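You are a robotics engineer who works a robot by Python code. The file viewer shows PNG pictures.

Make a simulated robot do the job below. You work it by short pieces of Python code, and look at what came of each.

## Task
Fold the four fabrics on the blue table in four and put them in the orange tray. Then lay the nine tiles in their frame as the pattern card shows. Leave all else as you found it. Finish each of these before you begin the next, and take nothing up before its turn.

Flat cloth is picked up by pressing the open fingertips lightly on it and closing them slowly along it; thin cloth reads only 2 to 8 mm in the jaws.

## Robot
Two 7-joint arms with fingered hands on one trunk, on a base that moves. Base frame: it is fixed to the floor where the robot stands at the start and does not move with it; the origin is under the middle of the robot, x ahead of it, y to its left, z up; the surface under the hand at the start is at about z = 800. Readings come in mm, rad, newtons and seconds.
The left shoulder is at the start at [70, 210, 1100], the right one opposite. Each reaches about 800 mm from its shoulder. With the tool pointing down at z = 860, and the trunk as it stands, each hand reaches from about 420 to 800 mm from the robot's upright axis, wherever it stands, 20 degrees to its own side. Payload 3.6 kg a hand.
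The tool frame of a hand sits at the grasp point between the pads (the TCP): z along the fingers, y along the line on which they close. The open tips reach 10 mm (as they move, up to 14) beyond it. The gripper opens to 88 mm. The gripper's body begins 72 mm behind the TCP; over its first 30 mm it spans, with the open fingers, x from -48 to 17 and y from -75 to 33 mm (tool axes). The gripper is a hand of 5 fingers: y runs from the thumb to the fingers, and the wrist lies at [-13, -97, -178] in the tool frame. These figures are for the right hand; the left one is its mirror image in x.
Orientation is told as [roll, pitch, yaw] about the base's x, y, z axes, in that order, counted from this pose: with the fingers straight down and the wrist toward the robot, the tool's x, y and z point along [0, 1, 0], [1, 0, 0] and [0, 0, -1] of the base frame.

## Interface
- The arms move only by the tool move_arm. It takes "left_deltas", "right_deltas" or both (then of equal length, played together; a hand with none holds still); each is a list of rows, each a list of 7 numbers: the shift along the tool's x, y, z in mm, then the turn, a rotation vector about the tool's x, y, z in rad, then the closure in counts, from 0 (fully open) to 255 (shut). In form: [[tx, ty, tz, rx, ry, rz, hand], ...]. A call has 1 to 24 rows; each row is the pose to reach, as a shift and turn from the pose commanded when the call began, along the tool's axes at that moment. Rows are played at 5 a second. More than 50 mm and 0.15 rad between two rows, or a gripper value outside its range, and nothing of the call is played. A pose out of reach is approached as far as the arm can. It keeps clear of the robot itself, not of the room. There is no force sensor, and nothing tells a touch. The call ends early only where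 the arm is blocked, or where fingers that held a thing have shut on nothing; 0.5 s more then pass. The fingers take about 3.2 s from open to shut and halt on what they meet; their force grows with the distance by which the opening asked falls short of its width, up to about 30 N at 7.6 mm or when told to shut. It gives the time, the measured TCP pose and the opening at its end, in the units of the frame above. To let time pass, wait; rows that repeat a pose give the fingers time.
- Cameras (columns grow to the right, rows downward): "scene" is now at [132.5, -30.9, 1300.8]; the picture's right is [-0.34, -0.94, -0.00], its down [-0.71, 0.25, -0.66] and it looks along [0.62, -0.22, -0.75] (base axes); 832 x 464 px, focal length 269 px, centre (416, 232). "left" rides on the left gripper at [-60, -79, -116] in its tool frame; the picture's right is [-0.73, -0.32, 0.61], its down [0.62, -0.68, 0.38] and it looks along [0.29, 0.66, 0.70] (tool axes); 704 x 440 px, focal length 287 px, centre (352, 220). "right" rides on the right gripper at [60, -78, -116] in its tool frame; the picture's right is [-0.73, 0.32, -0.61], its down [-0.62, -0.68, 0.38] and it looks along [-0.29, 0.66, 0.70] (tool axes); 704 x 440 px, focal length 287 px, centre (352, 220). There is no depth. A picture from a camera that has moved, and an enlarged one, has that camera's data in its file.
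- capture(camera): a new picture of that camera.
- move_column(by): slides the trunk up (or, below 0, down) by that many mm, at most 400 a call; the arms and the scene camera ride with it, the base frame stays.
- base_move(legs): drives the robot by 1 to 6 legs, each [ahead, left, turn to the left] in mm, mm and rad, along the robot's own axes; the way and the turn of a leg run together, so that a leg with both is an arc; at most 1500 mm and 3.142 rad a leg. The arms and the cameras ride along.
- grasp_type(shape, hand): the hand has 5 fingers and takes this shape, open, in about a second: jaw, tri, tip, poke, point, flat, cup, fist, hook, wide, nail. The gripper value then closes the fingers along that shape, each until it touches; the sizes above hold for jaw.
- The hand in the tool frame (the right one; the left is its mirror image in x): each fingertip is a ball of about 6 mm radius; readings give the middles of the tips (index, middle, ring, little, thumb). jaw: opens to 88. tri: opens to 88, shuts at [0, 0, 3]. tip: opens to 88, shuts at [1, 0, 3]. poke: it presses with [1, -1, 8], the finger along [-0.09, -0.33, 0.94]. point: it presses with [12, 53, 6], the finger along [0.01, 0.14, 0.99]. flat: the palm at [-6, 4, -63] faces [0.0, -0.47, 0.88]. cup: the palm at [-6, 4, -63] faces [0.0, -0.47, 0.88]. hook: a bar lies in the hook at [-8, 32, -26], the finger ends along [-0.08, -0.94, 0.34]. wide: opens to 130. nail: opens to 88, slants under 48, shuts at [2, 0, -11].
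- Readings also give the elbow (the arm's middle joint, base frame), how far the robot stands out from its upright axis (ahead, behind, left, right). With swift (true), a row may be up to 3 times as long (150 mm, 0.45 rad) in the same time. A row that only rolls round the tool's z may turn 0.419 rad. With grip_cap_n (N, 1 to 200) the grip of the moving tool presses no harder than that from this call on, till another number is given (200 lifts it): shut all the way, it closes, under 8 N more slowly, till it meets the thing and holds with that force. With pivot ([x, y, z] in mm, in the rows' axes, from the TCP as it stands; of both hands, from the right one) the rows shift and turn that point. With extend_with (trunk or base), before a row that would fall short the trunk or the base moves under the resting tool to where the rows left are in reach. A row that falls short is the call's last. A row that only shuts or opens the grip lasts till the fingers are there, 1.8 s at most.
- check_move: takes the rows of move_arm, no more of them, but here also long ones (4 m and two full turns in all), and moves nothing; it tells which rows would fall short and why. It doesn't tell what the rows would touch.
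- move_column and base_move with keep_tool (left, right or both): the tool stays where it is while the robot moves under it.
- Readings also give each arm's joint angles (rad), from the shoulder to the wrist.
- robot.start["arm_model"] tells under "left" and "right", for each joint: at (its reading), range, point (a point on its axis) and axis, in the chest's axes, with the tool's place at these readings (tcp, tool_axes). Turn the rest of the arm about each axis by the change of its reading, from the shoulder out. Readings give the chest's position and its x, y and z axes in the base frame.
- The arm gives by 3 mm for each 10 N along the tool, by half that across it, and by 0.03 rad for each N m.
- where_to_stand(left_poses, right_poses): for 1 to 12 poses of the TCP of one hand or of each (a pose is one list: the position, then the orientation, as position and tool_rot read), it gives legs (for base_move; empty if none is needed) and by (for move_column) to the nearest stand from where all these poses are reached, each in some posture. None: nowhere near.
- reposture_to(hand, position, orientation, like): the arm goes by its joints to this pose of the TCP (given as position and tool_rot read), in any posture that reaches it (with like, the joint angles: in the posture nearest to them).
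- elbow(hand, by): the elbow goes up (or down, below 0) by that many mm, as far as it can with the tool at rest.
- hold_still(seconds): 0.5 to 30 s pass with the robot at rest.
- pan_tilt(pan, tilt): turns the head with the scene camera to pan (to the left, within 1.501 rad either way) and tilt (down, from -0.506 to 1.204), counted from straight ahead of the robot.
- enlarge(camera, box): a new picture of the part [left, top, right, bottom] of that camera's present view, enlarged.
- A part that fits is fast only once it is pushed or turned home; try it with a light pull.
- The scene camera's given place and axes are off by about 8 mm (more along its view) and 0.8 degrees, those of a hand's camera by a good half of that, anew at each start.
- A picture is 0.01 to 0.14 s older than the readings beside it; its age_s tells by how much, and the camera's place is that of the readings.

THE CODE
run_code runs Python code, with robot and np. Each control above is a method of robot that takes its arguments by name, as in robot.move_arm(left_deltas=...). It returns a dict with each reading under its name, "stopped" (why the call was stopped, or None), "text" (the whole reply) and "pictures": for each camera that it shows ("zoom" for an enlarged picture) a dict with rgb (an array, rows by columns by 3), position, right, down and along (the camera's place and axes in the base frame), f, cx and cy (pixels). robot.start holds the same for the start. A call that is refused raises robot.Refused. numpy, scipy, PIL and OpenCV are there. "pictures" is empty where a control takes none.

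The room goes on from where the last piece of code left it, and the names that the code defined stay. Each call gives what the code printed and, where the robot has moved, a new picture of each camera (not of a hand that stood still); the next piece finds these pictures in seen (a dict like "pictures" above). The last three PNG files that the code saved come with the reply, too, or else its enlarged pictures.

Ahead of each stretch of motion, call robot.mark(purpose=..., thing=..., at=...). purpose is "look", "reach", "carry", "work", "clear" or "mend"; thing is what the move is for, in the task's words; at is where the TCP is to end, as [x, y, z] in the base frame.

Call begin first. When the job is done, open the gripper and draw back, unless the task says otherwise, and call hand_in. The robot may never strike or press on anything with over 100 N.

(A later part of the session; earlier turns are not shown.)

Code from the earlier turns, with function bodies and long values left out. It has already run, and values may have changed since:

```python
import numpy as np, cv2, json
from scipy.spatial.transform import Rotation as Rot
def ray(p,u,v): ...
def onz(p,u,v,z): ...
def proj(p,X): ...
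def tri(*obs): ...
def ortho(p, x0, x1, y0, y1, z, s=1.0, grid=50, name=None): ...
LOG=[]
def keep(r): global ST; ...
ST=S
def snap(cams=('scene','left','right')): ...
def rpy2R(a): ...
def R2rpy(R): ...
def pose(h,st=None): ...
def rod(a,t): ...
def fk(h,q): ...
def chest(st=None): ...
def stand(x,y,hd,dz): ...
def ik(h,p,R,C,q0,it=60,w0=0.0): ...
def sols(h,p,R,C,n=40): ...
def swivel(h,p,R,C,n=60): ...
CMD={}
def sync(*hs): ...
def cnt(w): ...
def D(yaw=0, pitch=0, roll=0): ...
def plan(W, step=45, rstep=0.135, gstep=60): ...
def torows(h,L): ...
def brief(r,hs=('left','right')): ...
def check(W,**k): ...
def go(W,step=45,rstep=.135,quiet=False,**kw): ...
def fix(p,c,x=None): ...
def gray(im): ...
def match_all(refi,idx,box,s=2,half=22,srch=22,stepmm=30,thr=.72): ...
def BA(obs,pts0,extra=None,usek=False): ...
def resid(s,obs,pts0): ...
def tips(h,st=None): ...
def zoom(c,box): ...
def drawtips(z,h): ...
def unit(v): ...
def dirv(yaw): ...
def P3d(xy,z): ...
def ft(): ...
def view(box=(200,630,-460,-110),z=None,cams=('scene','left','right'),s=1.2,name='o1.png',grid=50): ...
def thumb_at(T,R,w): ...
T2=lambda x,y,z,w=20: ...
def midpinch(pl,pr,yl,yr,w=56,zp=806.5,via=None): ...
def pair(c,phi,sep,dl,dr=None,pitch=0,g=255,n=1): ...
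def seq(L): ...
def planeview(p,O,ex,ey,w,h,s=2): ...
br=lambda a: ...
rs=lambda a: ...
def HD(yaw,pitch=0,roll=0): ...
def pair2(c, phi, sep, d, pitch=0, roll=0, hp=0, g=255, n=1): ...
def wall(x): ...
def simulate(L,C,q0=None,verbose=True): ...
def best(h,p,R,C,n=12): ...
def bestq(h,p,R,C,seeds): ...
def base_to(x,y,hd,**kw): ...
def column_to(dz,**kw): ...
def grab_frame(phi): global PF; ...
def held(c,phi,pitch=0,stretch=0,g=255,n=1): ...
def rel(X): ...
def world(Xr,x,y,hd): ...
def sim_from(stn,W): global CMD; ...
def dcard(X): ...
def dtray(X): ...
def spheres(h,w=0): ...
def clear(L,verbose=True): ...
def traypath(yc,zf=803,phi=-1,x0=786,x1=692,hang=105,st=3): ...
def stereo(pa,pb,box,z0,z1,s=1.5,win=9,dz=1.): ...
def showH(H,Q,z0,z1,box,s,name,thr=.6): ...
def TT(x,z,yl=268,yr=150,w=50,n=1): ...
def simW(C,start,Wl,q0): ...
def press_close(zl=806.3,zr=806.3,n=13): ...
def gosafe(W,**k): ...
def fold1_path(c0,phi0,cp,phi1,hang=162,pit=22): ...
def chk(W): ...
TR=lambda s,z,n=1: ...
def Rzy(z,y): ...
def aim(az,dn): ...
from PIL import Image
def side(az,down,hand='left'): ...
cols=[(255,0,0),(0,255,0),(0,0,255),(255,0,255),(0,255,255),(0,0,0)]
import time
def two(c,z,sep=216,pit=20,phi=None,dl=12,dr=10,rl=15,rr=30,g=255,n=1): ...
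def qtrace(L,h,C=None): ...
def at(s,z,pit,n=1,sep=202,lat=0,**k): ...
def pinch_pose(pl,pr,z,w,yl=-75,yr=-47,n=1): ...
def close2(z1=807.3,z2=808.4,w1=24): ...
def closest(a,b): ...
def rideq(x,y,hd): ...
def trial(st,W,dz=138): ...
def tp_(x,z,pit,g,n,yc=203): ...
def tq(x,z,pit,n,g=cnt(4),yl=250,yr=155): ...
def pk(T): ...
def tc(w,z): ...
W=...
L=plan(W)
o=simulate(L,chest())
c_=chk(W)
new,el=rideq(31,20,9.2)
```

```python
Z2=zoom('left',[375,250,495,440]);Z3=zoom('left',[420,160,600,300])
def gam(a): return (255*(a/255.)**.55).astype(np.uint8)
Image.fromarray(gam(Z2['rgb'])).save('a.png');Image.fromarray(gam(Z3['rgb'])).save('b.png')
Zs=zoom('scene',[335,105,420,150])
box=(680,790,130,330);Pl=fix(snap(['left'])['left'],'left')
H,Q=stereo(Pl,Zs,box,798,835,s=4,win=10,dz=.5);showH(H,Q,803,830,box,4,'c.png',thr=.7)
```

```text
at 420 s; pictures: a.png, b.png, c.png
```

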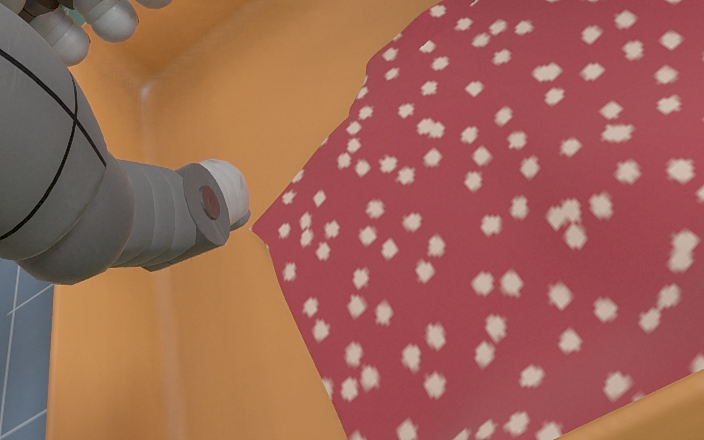

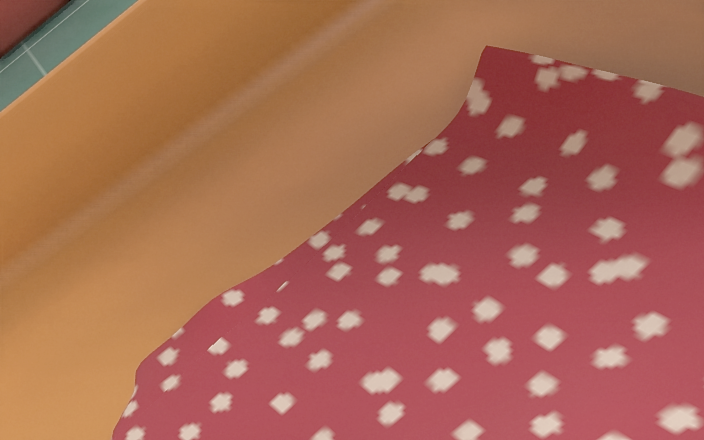

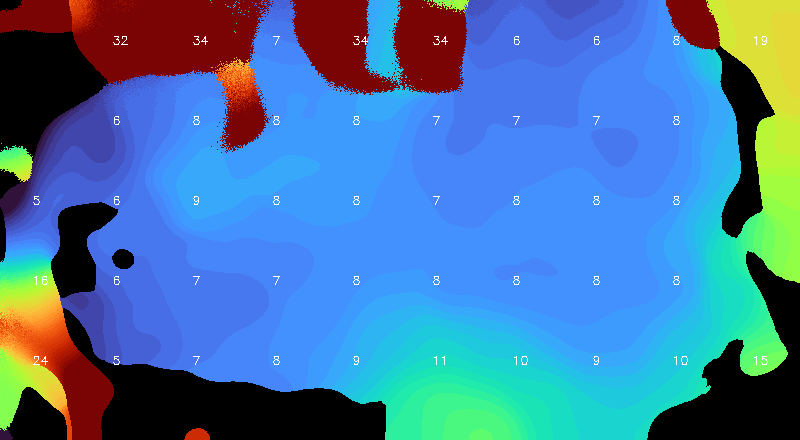

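```python
print([(i,c,s.get('t')) for i,(c,p,s) in enumerate(LOG)])
```

```text
[(0, 'scene', 0.0), (1, 'right', 0.0), (2, 'left', 0.0), (3, 'scene', 1.7), (4, 'left', 4.3), (5, 'right', 4.3), (6, 'scene', 8.2), (7, 'left', 8.2), (8, 'right', 8.2), (9, 'scene', 12.3), (10, 'left', 12.3), (11, 'scene', 12.3), (12, 'scene', 16.1), (13, 'left', 16.1), (14, 'right', 16.1), (15, 'scene', 19.0), (16, 'left', 19.0), (17, 'right', 19.0), (18, 'scene', 247.4), (19, 'left', 247.4), (20, 'right', 247.4), (21, 'scene', 260.1), (22, 'left', 260.1), (23, 'right', 260.1), (24, 'scene', 268.0), (25, 'left', 268.0), (26, 'right', 268.0), (27, 'scene', 268.0), (28, 'left', 268.0), (29, 'right', 268.0), (30, 'scene', 271.9), (31, 'left', 271.9), (32, 'scene', 276.3), (33, 'left', 276.3), (34, 'right', 315.2), (35, 'left', 337.5), (36, 'right', 337.5), (37, 'right', 369.5), (38, 'left', 419.8)]
at 420 s; pictures: none, as the robot has not moved
```

```python
yw=6;fs=dirv(yw);Rs=D(yw,0.5,-2);T0=P3d((698,303),0)
W={'left':[(tc(33,850),Rs,cnt(33),3),(tc(33,820),Rs,cnt(33),2),(tc(33,811.3),Rs,cnt(33),2)]}
L=plan(W);o=simulate(L,chest());c=clear(L);c_=chk(W);print(c_)
assert 'every row' in c_ and o['left']['wall']>10 and c['left']['tray']>5
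robot.mark(purpose='mend',thing='red fabric',at=[721,305,812])
go(W);ft()
V=view((680,790,240,360),z=806,cams=('scene','left'),s=4,grid=20)
```

```text
left err 0.0 margin 0.29 wall 39 q [ 1.06  0.26 -0.75  0.84  0.6  -1.03  0.32] elbow end [330. 341. 981.]
{'left': {'card': 174, 'tray': 11, 'wall': 112}}
every row is in reach
["left joints allow a turn about the tool's z of: [0.524, -0.873]"]
 left p=[720.8 305.1 814. ] err=[-0.07 -0.3   2.7 ] rerr=[-0.02  0.11 -0.02] w=34.1 elb=[328.0, 342.0, 981.0] q=[ 1.06  0.27 -0.74  0.85  0.6  -1.04  0.31]
 t 421.9 chest [35.5, 17.3, 1110.3] stands [780.0, 270.0, 350.0, 580.0] stopped: None
left [[-5.2, 21.9, 3.1], [8.5, 22.1, 3.1], [22.8, 23.5, -0.4], [35.8, 24.1, -9.9], [0.3, -21.7, 1.8]] z [811.3 810.8 813.9 822.9 812. ]
right [[4.7, 34.4, 2.8], [-9.3, 34.9, 3.2], [-23.4, 34.5, 0.4], [-36.1, 36.5, -11.5], [-0.5, -34.6, 2.7]] z [960.7 958.5 958.1 966.2 915.5]
at 422 s; pictures: scene, left, o1.png
```

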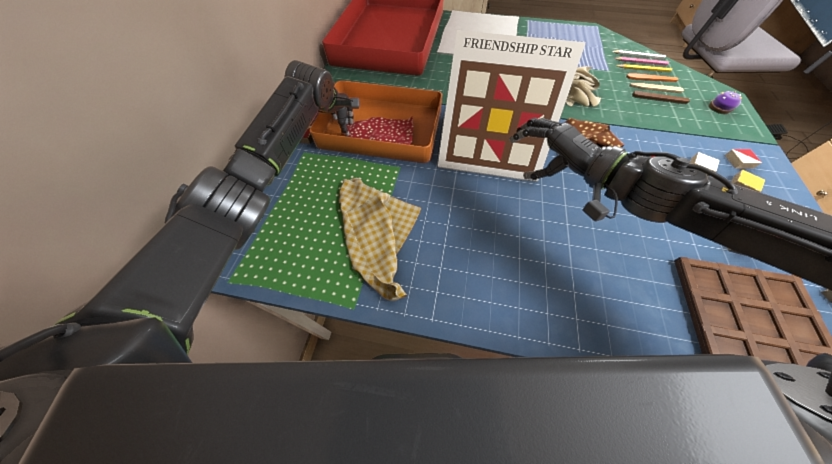

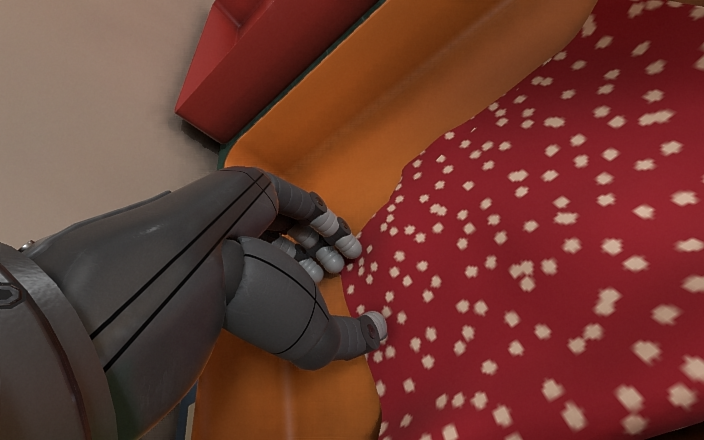

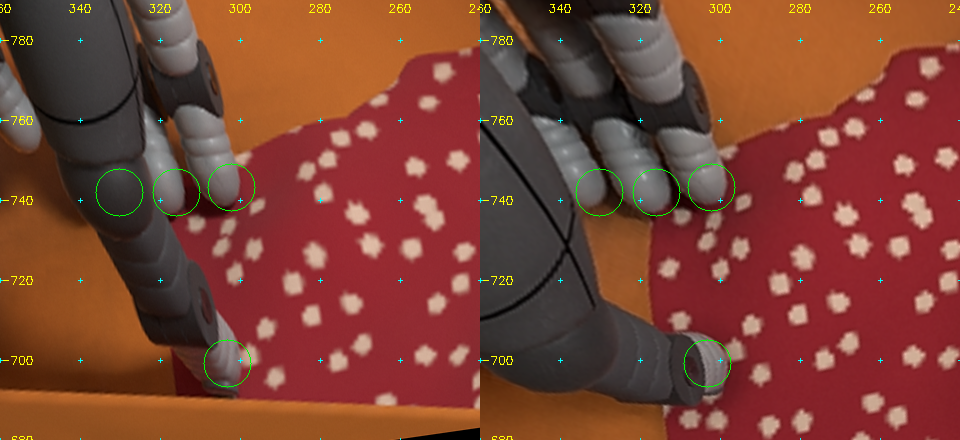

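```python
p=CMD['left'][0].copy()
gosafe({'left':[(P3d(p-fs*4,812.0),None,cnt(18),1),(P3d(p-fs*8,812.8),None,255,1),(None,None,255,1)]});ft()
p=CMD['left'][0].copy()
gosafe({'left':[(p+[0,-8,25],D(yw,4,-2),255,2),(p+[4,-30,75],D(0,18,-2),255,3)]})
Z2=zoom('left',[300,200,620,440]);Image.fromarray(gam(Z2['rgb'])).save('b.png')
Zs=zoom('scene',[325,85,425,155]);Image.fromarray(gam(Zs['rgb'])).save('a.png')
```

```text
["left joints allow a turn about the tool's z of: [0.698, -0.873]"]
 left p=[712.8 304.3 814.3] err=[-0.12 -0.27  1.5 ] rerr=[ 0.1   0.11 -0.02] w=12.1 elb=[321.0, 349.0, 974.0] q=[ 1.03  0.29 -0.73  0.93  0.59 -1.07  0.34]
 t 423.1 chest [36.0, 17.4, 1110.2] stands [760.0, 270.0, 360.0, 580.0] stopped: None
left [[-4.1, 10.9, 3.0], [9.0, 7.1, 2.6], [22.9, 9.3, -0.1], [35.7, 8.7, -10.4], [-0.2, -13.9, 1.8]] z [811.5 811.5 813.7 823.6 812.4]
right [[4.7, 34.4, 2.8], [-9.3, 34.9, 3.2], [-23.4, 34.5, 0.4], [-36.1, 36.5, -11.5], [-0.5, -34.6, 2.7]] z [960.5 958.3 957.9 966.  915.3]
["left joints allow a turn about the tool's z of: [1.222, -1.222]"]
 left p=[716.4 274.5 887.4] err=[-0.52 -0.07 -0.4 ] rerr=[ 0.12 -0.01 -0.  ] w=0.0 elb=[296.0, 376.0, 955.0] q=[ 0.93  0.4  -0.7   1.32  0.49 -0.98  0.43]
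 t 425.0 chest [36.4, 17.9, 1110.2] stands [740.0, 270.0, 390.0, 580.0] stopped: None
at 425 s; pictures: scene, left, b.png, a.png
```

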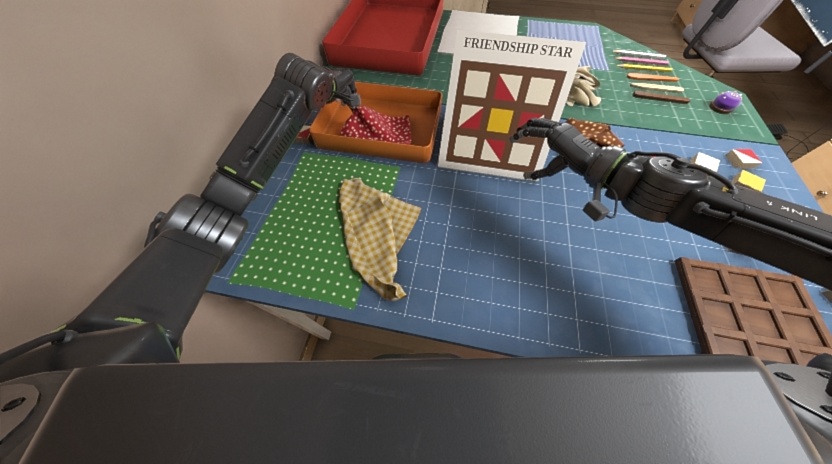

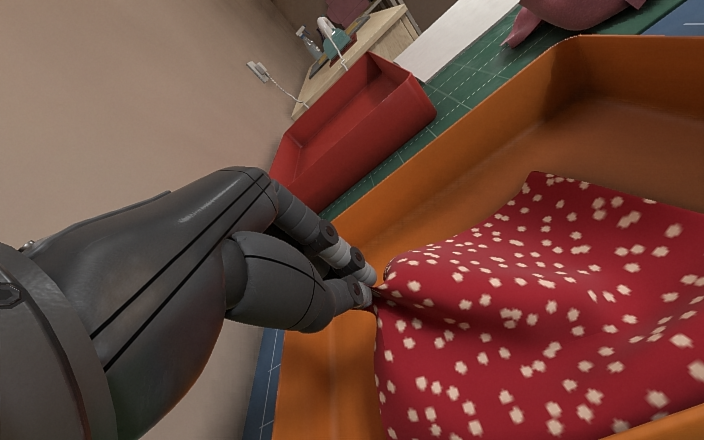

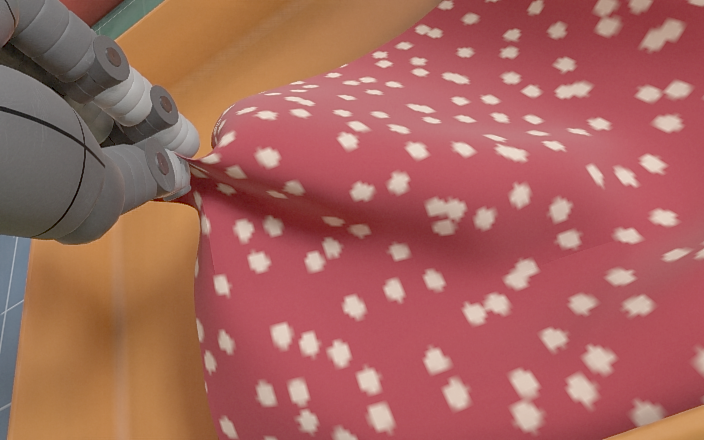

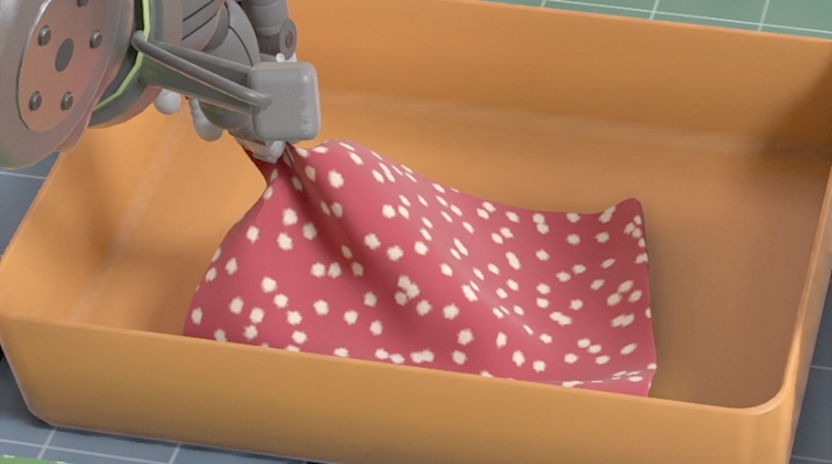

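```python
W={'left':[((725,250,920),D(-4,30,-3),255,2),((730,222,955),D(-4,44,-3),255,2)]}
L=plan(W);o=simulate(L,chest());assert o['left']['wall']>10
robot.mark(purpose='mend',thing='red fabric',at=[730,222,1236])
go(W)
column_to(290)
Zs=zoom('scene',[300,50,480,230]);Image.fromarray(gam(Zs['rgb'])).save('a.png')
Z1=zoom('right',[120,40,340,300]);Image.fromarray(gam(Z1['rgb'])).save('b.png')
```

```text
left err 0.0 margin 0.52 wall 49 q [ 0.8   0.33 -0.62  1.49  0.16 -0.65  0.56] elbow end [281. 358. 921.]
["left joints allow a turn about the tool's z of: [0.524, -1.396]"]
 left p=[729.8 221.6 954.5] err=[-0.2 -0.4 -0.5] rerr=[0.12 0.1  0.21] w=0.0 elb=[279.0, 361.0, 922.0] q=[ 0.8   0.35 -0.63  1.5   0.16 -0.65  0.56]
 t 426.7 chest [36.4, 17.7, 1109.9] stands [740.0, 270.0, 370.0, 580.0] stopped: None
chest [37.4, 17.4, 1389.5] None
at 431 s; pictures: scene, right, left, a.png, b.png
```

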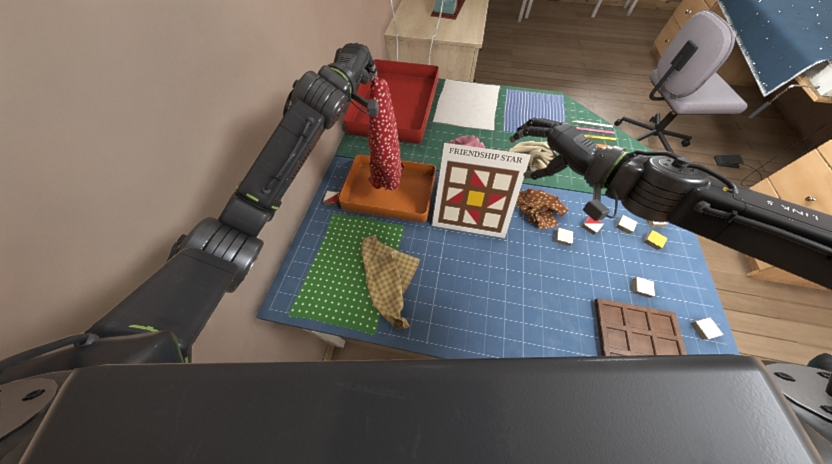

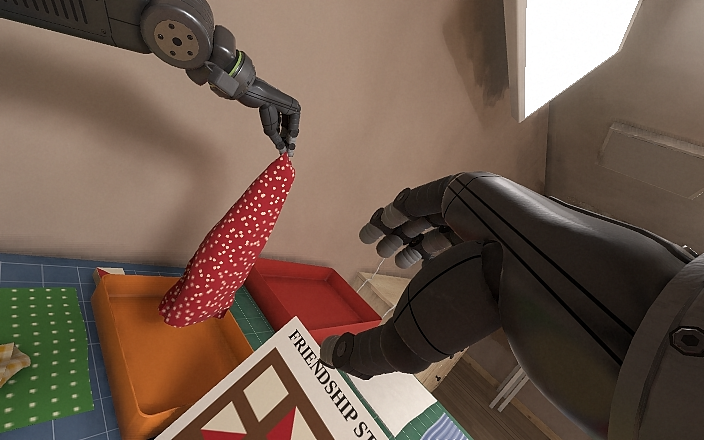

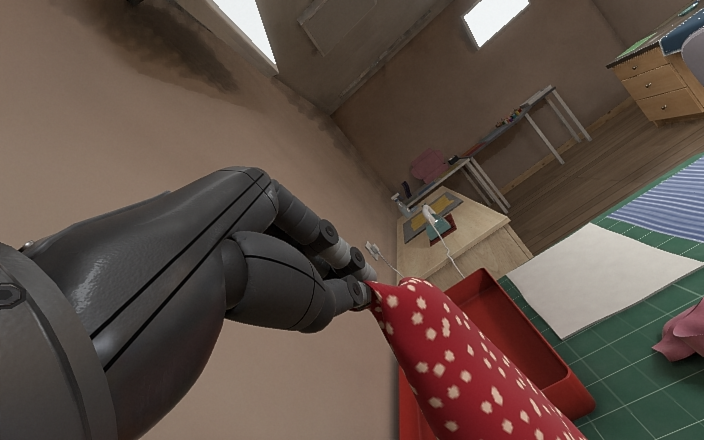

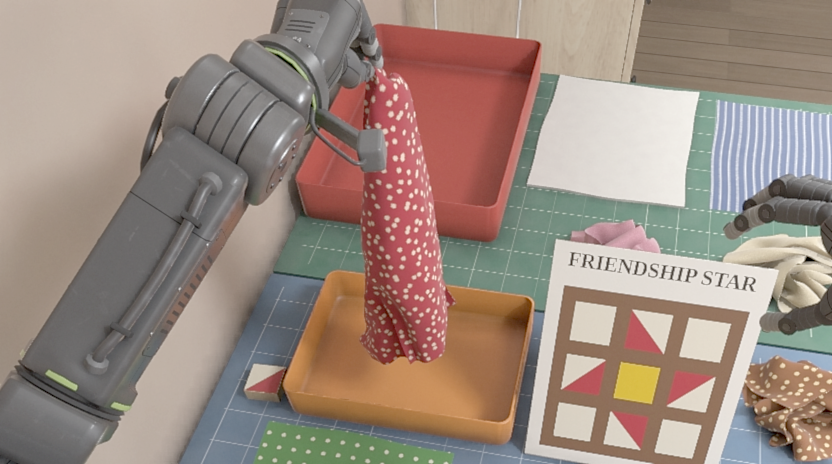

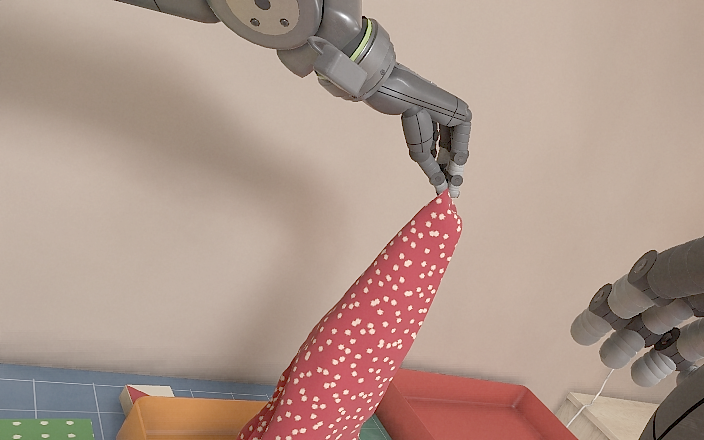

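```python
W={'left':[((690,195,1290),D(-6,58,-3),255,3),((610,110,1325),D(-15,66,-3),255,4)],'right':[((545,-130,1150),D(45,45,18),cnt(58),3),((560,-170,1040),side(80,12,'right'),cnt(58),4)]}
L=plan(W);o=simulate(L,chest());c=clear(L);c_=chk(W);print(c_,o['left']['elb'].round()[:,1])
assert 'every row' in c_ and o['left']['wall']>5 and c['right']['card']>15 and c['hands']>5
robot.mark(purpose='mend',thing='red fabric',at=[550,-40,1325])
go(W)
base_to(-40,-45,0);print(pose('left')[0],pose('right')[0],ST['left_elbow'])
time.sleep(1)
Zs=zoom('scene',[360,130,480,220]);Image.fromarray(gam(Zs['rgb'])).save('a.png')
Pr=fix(snap(['right'])['right'],'right')
```

```text
left err 0.0 margin 0.48 wall 68 q [ 0.53  0.27 -0.6   2.03 -0.15 -0.59  0.63] elbow end [ 230.  330. 1142.]
right err 0.0 margin 0.40 wall 696 q [ 0.01  1.03 -0.6   1.57  0.3   0.4   2.01] elbow end [ 205. -425. 1218.]
{'left': {'card': 261, 'tray': 390, 'wall': 178}, 'right': {'card': 108, 'tray': 298, 'wall': 564}, 'hands': 238}
every row is in reach [359. 356. 351. 350. 348. 347. 345. 343. 340. 338. 335. 333. 330.]
["left joints allow a turn about the tool's z of: [5.236, -0.524]", "right joints allow a turn about the tool's z of: [0.524, -1.047]"]
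 left p=[ 608.8  110.1 1326.9] err=[-1.2  0.1  1.9] rerr=[-0.19 -0.15 -0.19] w=0.0 elb=[226.0, 326.0, 1141.0] q=[ 0.52  0.26 -0.58  2.04 -0.13 -0.58  0.6 ]
 right p=[ 558.6 -169.2 1041.1] err=[-1.4  0.8  1.1] rerr=[-0.11 -0.02 -0.09] w=57.9 elb=[201.0, -426.0, 1219.0] q=[ 0.    1.03 -0.59  1.59  0.31  0.39  1.99]
 t 437.6 chest [36.5, 17.1, 1390.4] stands [600.0, 270.0, 340.0, 540.0] stopped: None
base [-36.9, -44.5, 0.002] stands [600.0, 270.0, 340.0, 540.0] None
[ 541.7  -48.4 1327.9] [ 448.7 -315.3 1041.7] [202.0, 230.0, 1140.0]
at 441 s; pictures: scene, right, left, a.png
```

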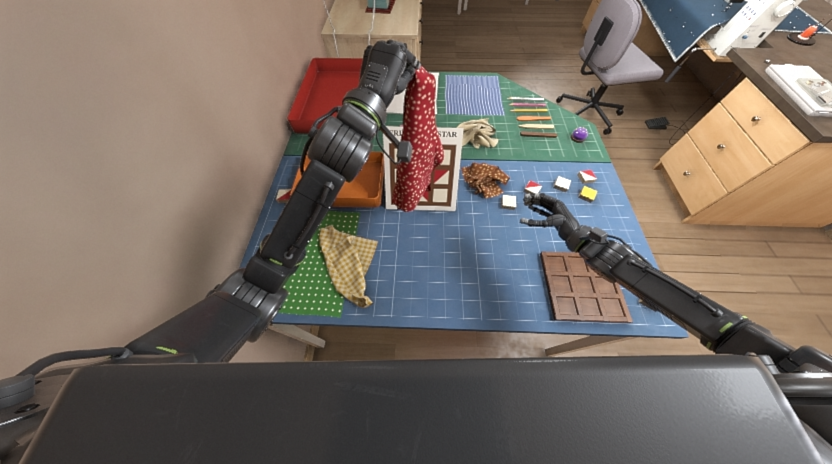

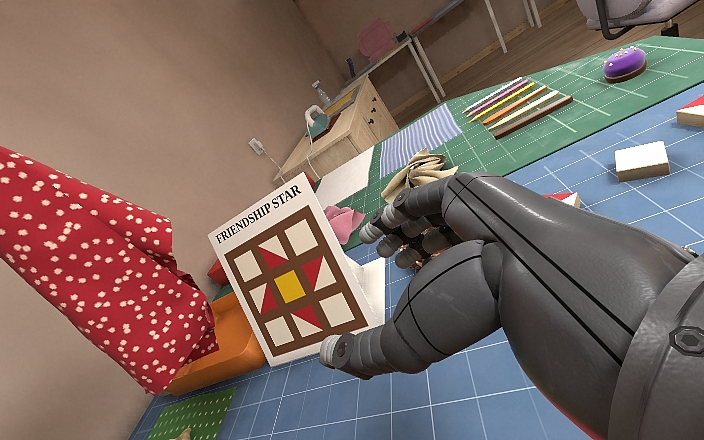

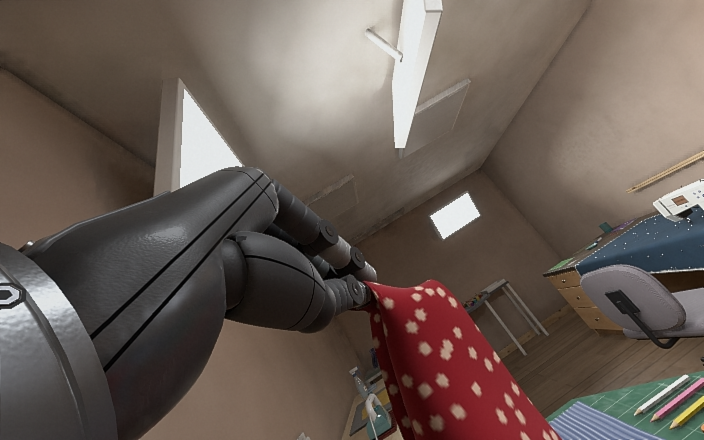

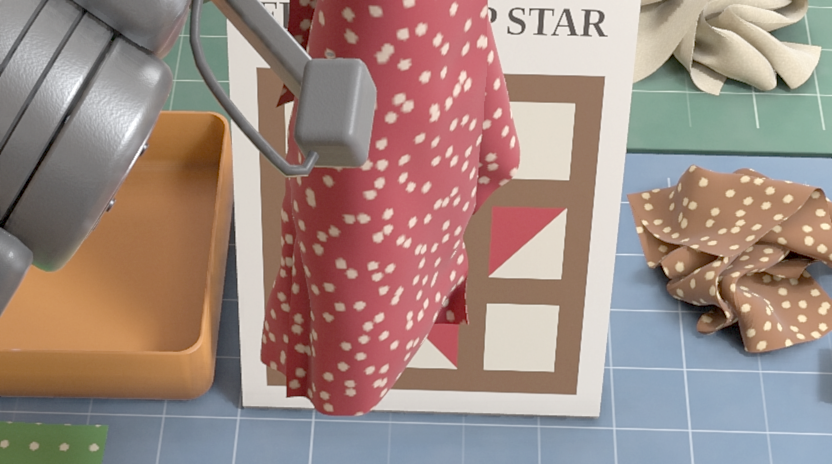

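```python
Z1=zoom('right',[20,180,280,410]);Image.fromarray(gam(Z1['rgb'])).save('b.png')
Zs=zoom('scene',[380,50,470,220]);Image.fromarray(gam(Zs['rgb'])).save('a.png')
Z2=zoom('left',[320,240,600,440]);Image.fromarray(gam(Z2['rgb'])).save('c.png')
```

```text
at 442 s; pictures: b.png, a.png, c.png
```

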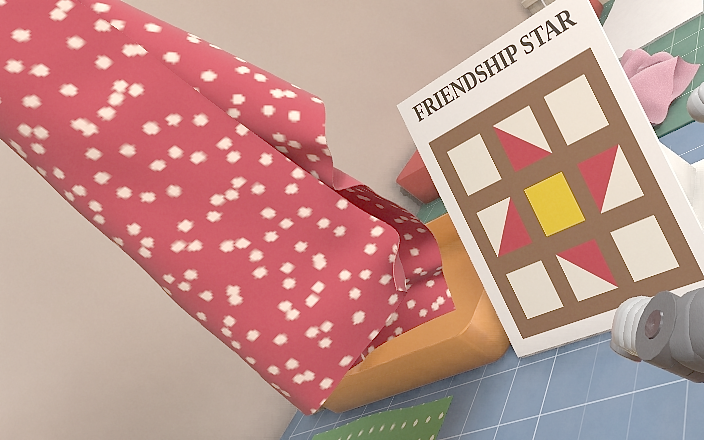

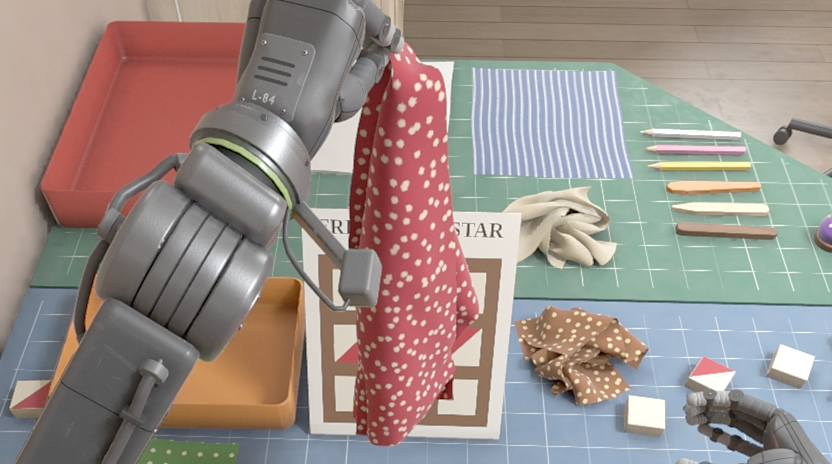

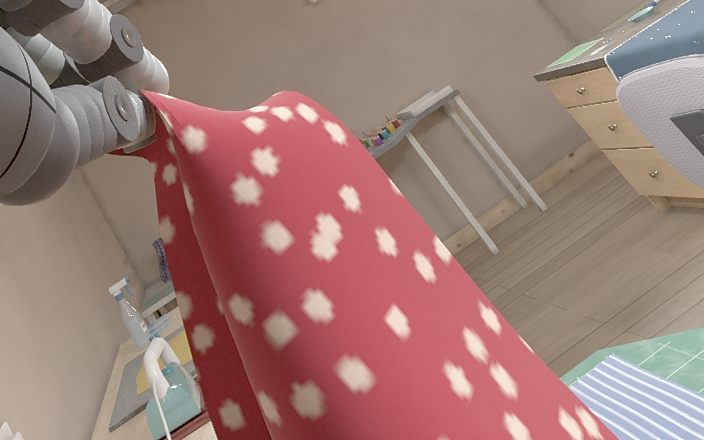

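```python
Zs=zoom('scene',[360,130,480,220]);A=pose('left')[0]
for k,(a,b) in {'dog':((403,290),(466,322)),'low':((312,413),(340,413)),'bulge':((326,105),(518,175)),'e':((398,235),(465,240))}.items():
    X,e=tri((Z1,*a),(Zs,*b));print(k,X.round(),e,round(np.linalg.norm(X-A)))
Z3=zoom('right',[140,240,240,400]);Image.fromarray(gam(Z3['rgb'])).save('b.png')
Z4=zoom('scene',[388,160,450,216]);Image.fromarray(gam(Z4['rgb'])).save('a.png')
o,d=ray(Zs,278,105);print([( (o+d*t).round().tolist(),round(np.linalg.norm(o+d*t-A))) for t in(620,660,700,740)])
```

```text
dog [ 528.  -84. 1006.] [2.9, 2.9] 325
low [483. -19. 990.] [3.0, 3.0] 344
bulge [ 558. -112. 1098.] [10.8, 10.8] 239
e [ 559.  -83. 1027.] [7.5, 7.5] 304
[([534.0, 1.0, 1154.0], 181), ([563.0, 4.0, 1126.0], 209), ([592.0, 7.0, 1099.0], 241), ([621.0, 10.0, 1072.0], 274)]
at 442 s; pictures: b.png, a.png
```

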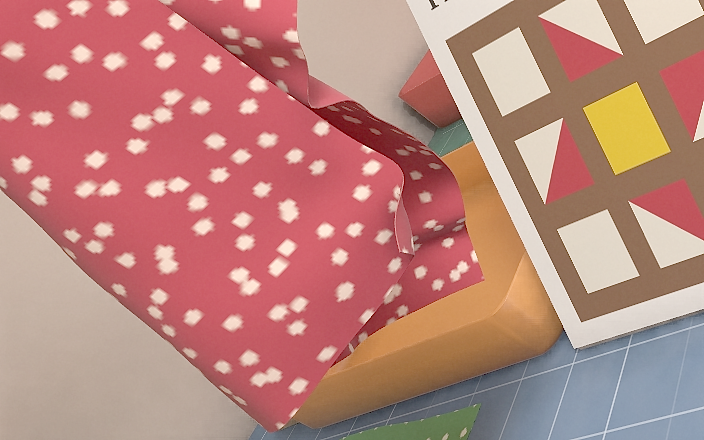

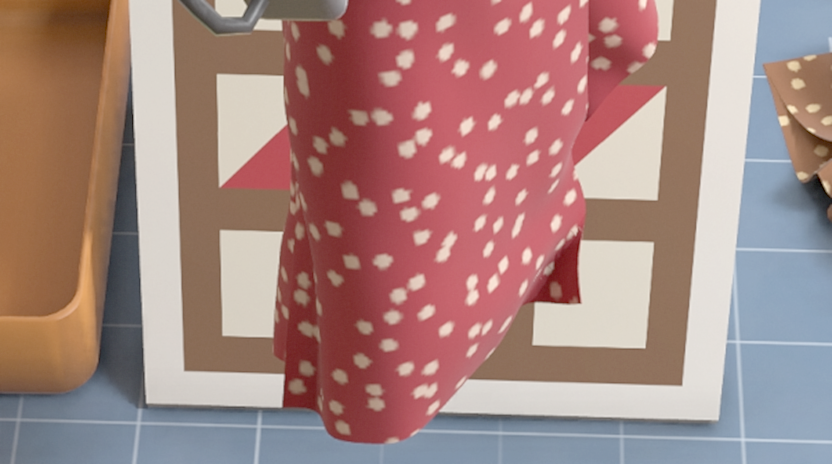

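```python
for k,(a,b) in {'c1':((412,252),(582,228)),'c2':((482,280),(580,303)),'c1b':((412,252),(580,303)),'c2b':((482,280),(283,405)),'c2c':((482,280),(277,357)),'low':((278,430),(370,442))}.items():
    X,e=tri((Z3,*a),(Z4,*b));print(k,X.round(),e,round(np.linalg.norm(X-A)))
a=gam(Z4['rgb']).copy()
for (u,v),c in zip([(412,252),(482,280),(462,195),(400,165),(312,107)],cols):
    o,d=ray(Z3,u,v)
    for t in range(330,560,10):
        uv=proj(Z4,[o+d*t])[0];cv2.circle(a,(int(uv[0]),int(uv[1])),2 if t%50 else 5,c,-1)
    print((u,v),[(o+d*t).round().tolist() for t in(350,400,450,500)])
Image.fromarray(a).save('a.png')
```

```text
c1 [ 523. -107. 1019.] [11.5, 11.5] 315
c2 [ 523. -109.  987.] [7.0, 7.0] 347
c1b [ 512. -108. 1013.] [0.0, 0.0] 321
c2b [561. -13. 921.] [19.1, 19.1] 409
c2c [572.  -9. 922.] [10.8, 10.8] 409
low [471. -41. 997.] [0.2, 0.2] 338
(412, 252) [[516.0, -101.0, 1010.0], [541.0, -62.0, 993.0], [565.0, -22.0, 975.0], [590.0, 18.0, 957.0]]
(482, 280) [[515.0, -113.0, 985.0], [539.0, -75.0, 964.0], [564.0, -37.0, 943.0], [588.0, 1.0, 921.0]]
(462, 195) [[537.0, -116.0, 1010.0], [564.0, -78.0, 992.0], [592.0, -41.0, 974.0], [620.0, -3.0, 956.0]]
(400, 165) [[538.0, -107.0, 1034.0], [566.0, -68.0, 1019.0], [594.0, -29.0, 1005.0], [622.0, 10.0, 991.0]]
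(312, 107) [[542.0, -98.0, 1071.0], [570.0, -58.0, 1062.0], [599.0, -18.0, 1053.0], [627.0, 22.0, 1044.0]]
at 442 s; pictures: a.png
```

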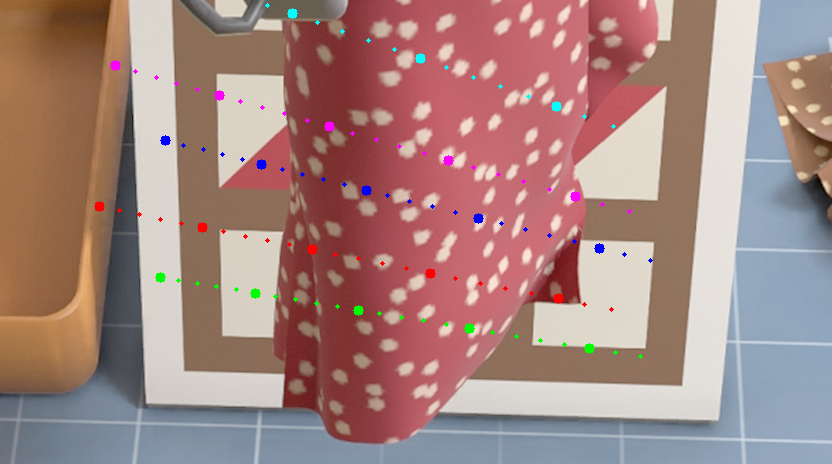

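```python
Rg=side(112,12,'right')
W={'right':[((520,-235,1038),side(95,12,'right'),cnt(56),3),((538,-152,1030),Rg,cnt(56),3)]}
L=plan(W);o=simulate(L,chest());c=clear(L);print(chk(W))
robot.mark(purpose='reach',thing='red fabric',at=[520,-95,1022])
go(W)
Z5=zoom('right',[170,170,430,420]);Image.fromarray(gam(Z5['rgb'])).save('b.png')
Z6=zoom('scene',[395,140,485,216]);Image.fromarray(gam(Z6['rgb'])).save('a.png')
```

```text
right err 0.0 margin 0.22 wall 768 q [ 0.91  0.37 -1.34  0.44 -0.22  1.19  2.48] elbow end [ 270. -341. 1215.]
{'right': {'card': 107, 'tray': 266, 'wall': 612}}
every row is in reach
["right joints allow a turn about the tool's z of: [0.349, 0.0]"]
 right p=[ 542.  -147.7 1028.8] err=[ 4.   4.3 -1.2] rerr=[ 0.34 -0.19  0.22] w=56.8 elb=[270.0, -344.0, 1215.0] q=[ 0.91  0.39 -1.33  0.48 -0.23  1.17  2.48]
 t 444.1 chest [-31.9, -42.2, 1390.4] stands [650.0, 270.0, 340.0, 380.0] stopped: None
at 444 s; pictures: scene, right, b.png, a.png
```

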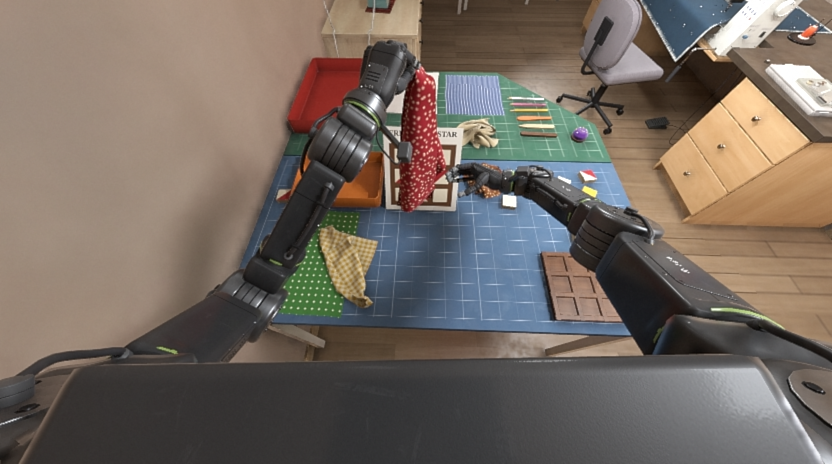

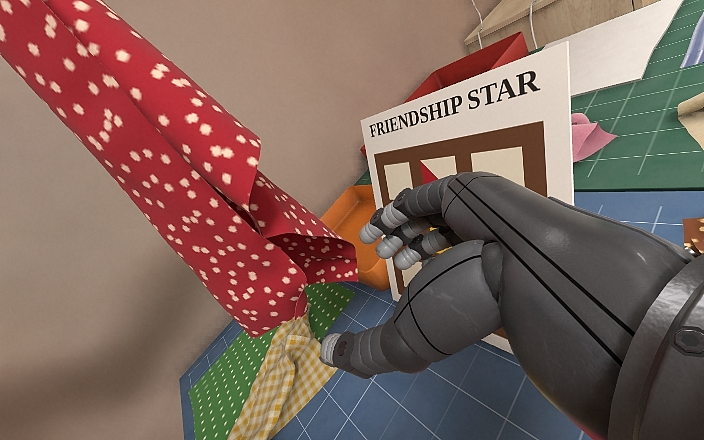

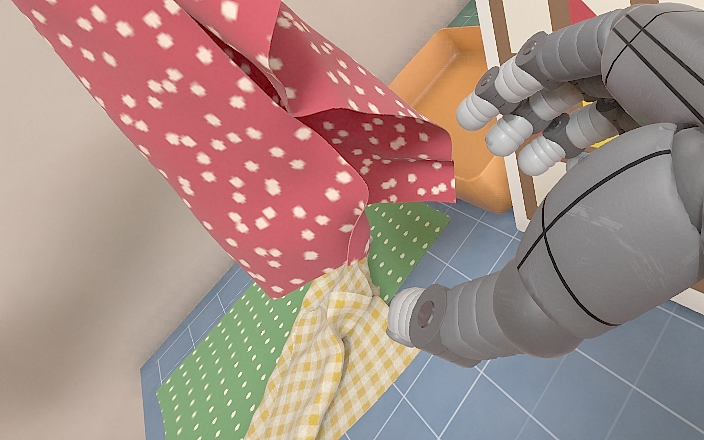

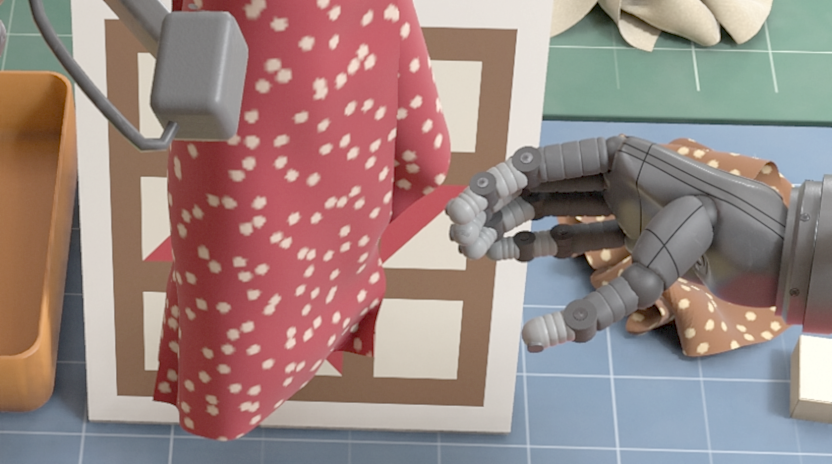

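```python
Z7=zoom('right',[255,245,345,345]);Image.fromarray(gam(Z7['rgb'])).save('b.png')
Z8=zoom('scene',[425,165,465,200]);Image.fromarray(gam(Z8['rgb'])).save('a.png')
print(tri((Z5,348,264),(Z6,374,355)),tri((Z5,455,203),(Z3,482,280)),tri((Z5,366,197),(Z3,402,175)),tri((Z5,366,197),(Z6,385,290)))
Ps=fix(snap(['scene'])['scene'],'scene')
```

```text
(array([ 507.3 ,  -92.66, 1013.53]), [0.0, 0.0]) (array([575.48, -18.94, 932.74]), [0.3, 0.3]) (array([ 527.47, -115.91, 1036.41]), [1.8, 1.8]) (array([ 529.77,  -97.69, 1028.64]), [0.3, 0.3])
at 446 s; pictures: b.png, a.png
```

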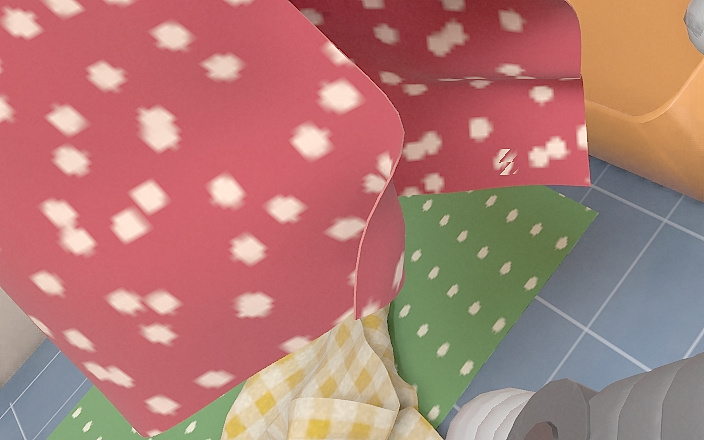

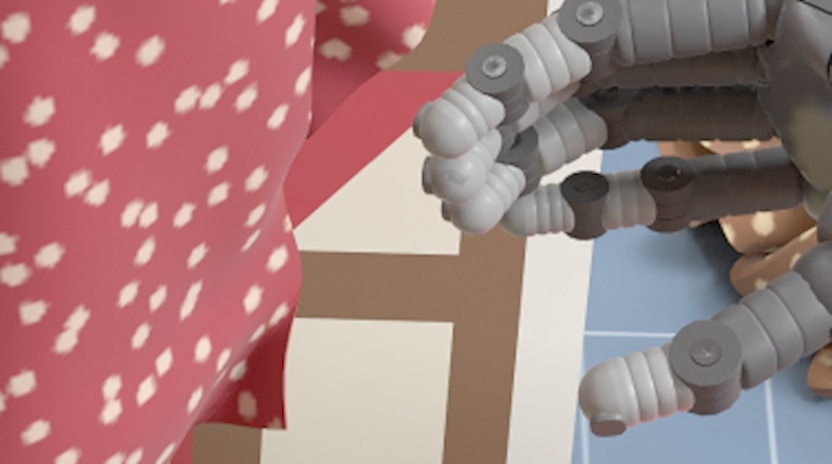

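```python
sync('right');Rg=side(114,12,'right')
go({'right':[((524,-100,1022),Rg,cnt(50),3),((516,-80,1021),Rg,cnt(46),2)]})
Z7=zoom('right',[230,200,420,400]);Image.fromarray(gam(Z7['rgb'])).save('b.png')
Z8=zoom('scene',[410,155,470,215]);Image.fromarray(gam(Z8['rgb'])).save('a.png')
```

```text
["right joints allow a turn about the tool's z of: [0.524, -0.175]"]
 right p=[ 515.6  -80.7 1021.2] err=[-0.4 -0.7  0.2] rerr=[-0.43 -0.02 -0.14] w=45.6 elb=[256.0, -352.0, 1202.0] q=[ 0.85  0.42 -1.34  0.78 -0.24  0.94  2.48]
 t 447.2 chest [-32.5, -43.1, 1390.4] stands [620.0, 270.0, 340.0, 380.0] stopped: None
at 447 s; pictures: scene, right, b.png, a.png
```

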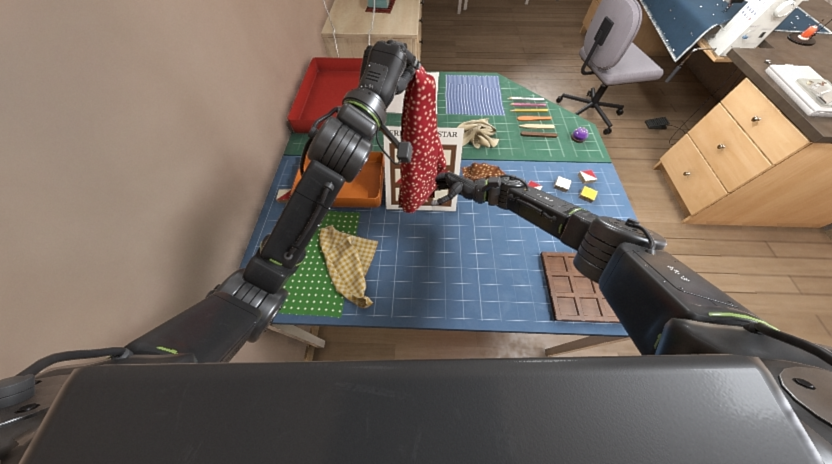

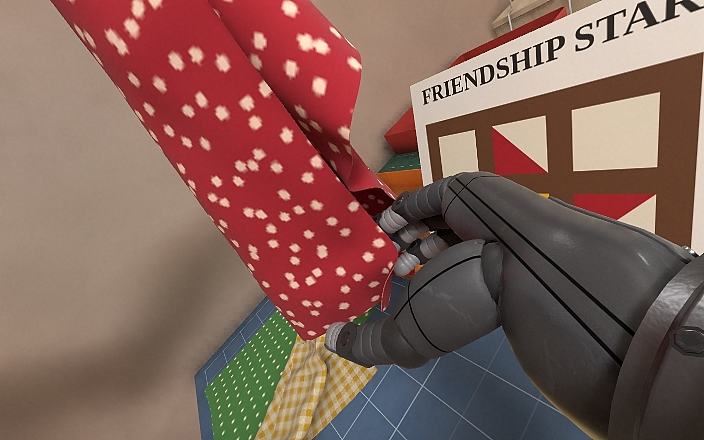

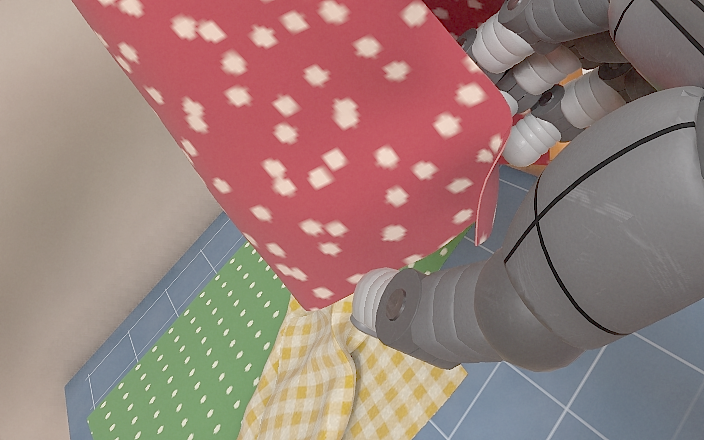

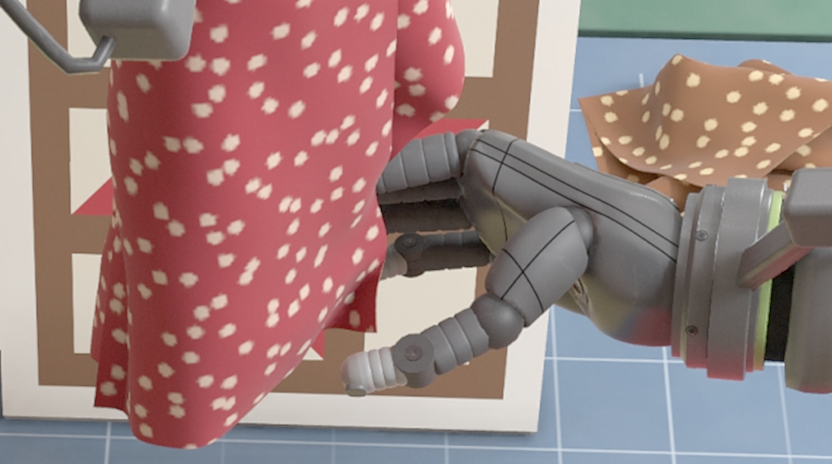

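```python
go({'right':[((517,-81,1020),None,255,1),(None,None,255,1)]});ft()
Z7=zoom('right',[280,200,440,360]);Image.fromarray(gam(Z7['rgb'])).save('b.png')
def palm(az,pit): return D(az,pit,0)
Rm=Rot.from_matrix([Rg,palm(80,62)]);from scipy.spatial.transform import Slerp
sl=Slerp([0,1],Rm)
W={'left':[((440,-20,1270),D(-30,62,-8),255,4),((350,-60,1150),D(-40,58,-10),255,4),((335,-120,1000),D(-42,48,-10),255,4),((345,-165,885),D(-42,40,-10),255,4)],
   'right':[((530,-75,1030),sl(.25).as_matrix(),255),((535,-65,1050),sl(.55).as_matrix(),255),((510,-50,1080),sl(.85).as_matrix(),255),((475,-30,1098),sl(1).as_matrix(),255)]}
L=plan(W);o=simulate(L,chest());c=clear(L);print(chk(W));print([round(np.linalg.norm(a[0]-b[0])) for a,b in zip(L['left'],L['right'])]);print(qtrace(L,'left')[::2]);print(qtrace(L,'right')[::3])
```

```text
["right joints allow a turn about the tool's z of: [0.524, -0.175]"]
 right p=[ 516.   -83.3 1020.1] err=[-1.  -2.3  0.1] rerr=[-0.43  0.09 -0.14] w=0.0 elb=[256.0, -351.0, 1202.0] q=[ 0.85  0.41 -1.34  0.76 -0.24  0.95  2.48]
 t 449.0 chest [-32.6, -43.3, 1390.4] stands [620.0, 270.0, 340.0, 380.0] stopped: None
left [[-6.4, 1.8, 3.4], [9.2, -0.7, 4.1], [23.0, -1.9, 0.2], [35.8, -0.5, -10.6], [1.2, -4.0, 1.3]] z [1326.9 1323.9 1324.  1329.3 1322.2]
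right [[4.3, 3.9, 3.5], [-8.6, 4.0, 3.9], [-23.1, 2.0, 0.9], [-35.3, 5.9, -9.5], [0.1, -7.7, 3.4]] z [1023.6 1010.9  997.3  987.5 1019.5]
left err 0.0 margin 0.16 wall 112 q [ 0.01  0.12 -0.86  1.3  -0.24  0.14  0.45] elbow end [  56.  184. 1083.]
right err 0.0 margin 0.39 wall 653 q [ 0.62  0.5  -0.97  1.3  -0.39  0.85  1.16] elbow end [ 211. -379. 1171.]
{'left': {'card': 252, 'tray': 331, 'wall': 324}, 'right': {'card': 127, 'tray': 227, 'wall': 503}, 'hands': 86}
every row is in reach
[293, 279, 269, 262, 238, 221, 211, 210, 191, 183, 188, 205, 217, 235, 258, 284]
[[   0.45    0.32   -0.59    2.14   -0.1    -0.59    0.61    0.    186.    248.   1133.  ]
 [   0.31    0.46   -0.58    2.29   -0.03   -0.54    0.63    0.    144.    291.   1129.  ]
 [   0.14    0.55   -0.6     2.35   -0.03   -0.41    0.64    0.     96.    315.   1126.  ]
 [  -0.01    0.58   -0.67    2.31   -0.09   -0.23    0.6     0.     55.    321.   1123.  ]
 [  -0.08    0.54   -0.75    2.17   -0.14   -0.11    0.56    0.     34.    308.   1115.  ]
 [  -0.09    0.43   -0.82    1.95   -0.19   -0.04    0.52    0.     31.    277.   1102.  ]
 [  -0.06    0.31   -0.85    1.71   -0.21    0.03    0.49    0.     36.    242.   1091.  ]
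 [  -0.02    0.19   -0.86    1.45   -0.23    0.1     0.47    0.     48.    205.   1084.  ]]
[[   0.85    0.39   -1.31    0.71   -0.25    0.98    2.39    0.    262.   -341.   1201.  ]
 [   0.84    0.35   -1.23    0.68   -0.26    1.01    2.12    0.    263.   -332.   1199.  ]
 [   0.81    0.36   -1.15    0.74   -0.28    1.01    1.81    0.    259.   -335.   1196.  ]
 [   0.75    0.41   -1.07    0.92   -0.31    0.97    1.52    0.    245.   -351.   1188.  ]
 [   0.68    0.46   -1.      1.13   -0.35    0.92    1.29    0.    228.   -367.   1179.  ]
 [   0.62    0.5    -0.97    1.3    -0.39    0.85    1.16    0.    211.   -379.   1171.  ]]
at 449 s; pictures: scene, right, b.png
```

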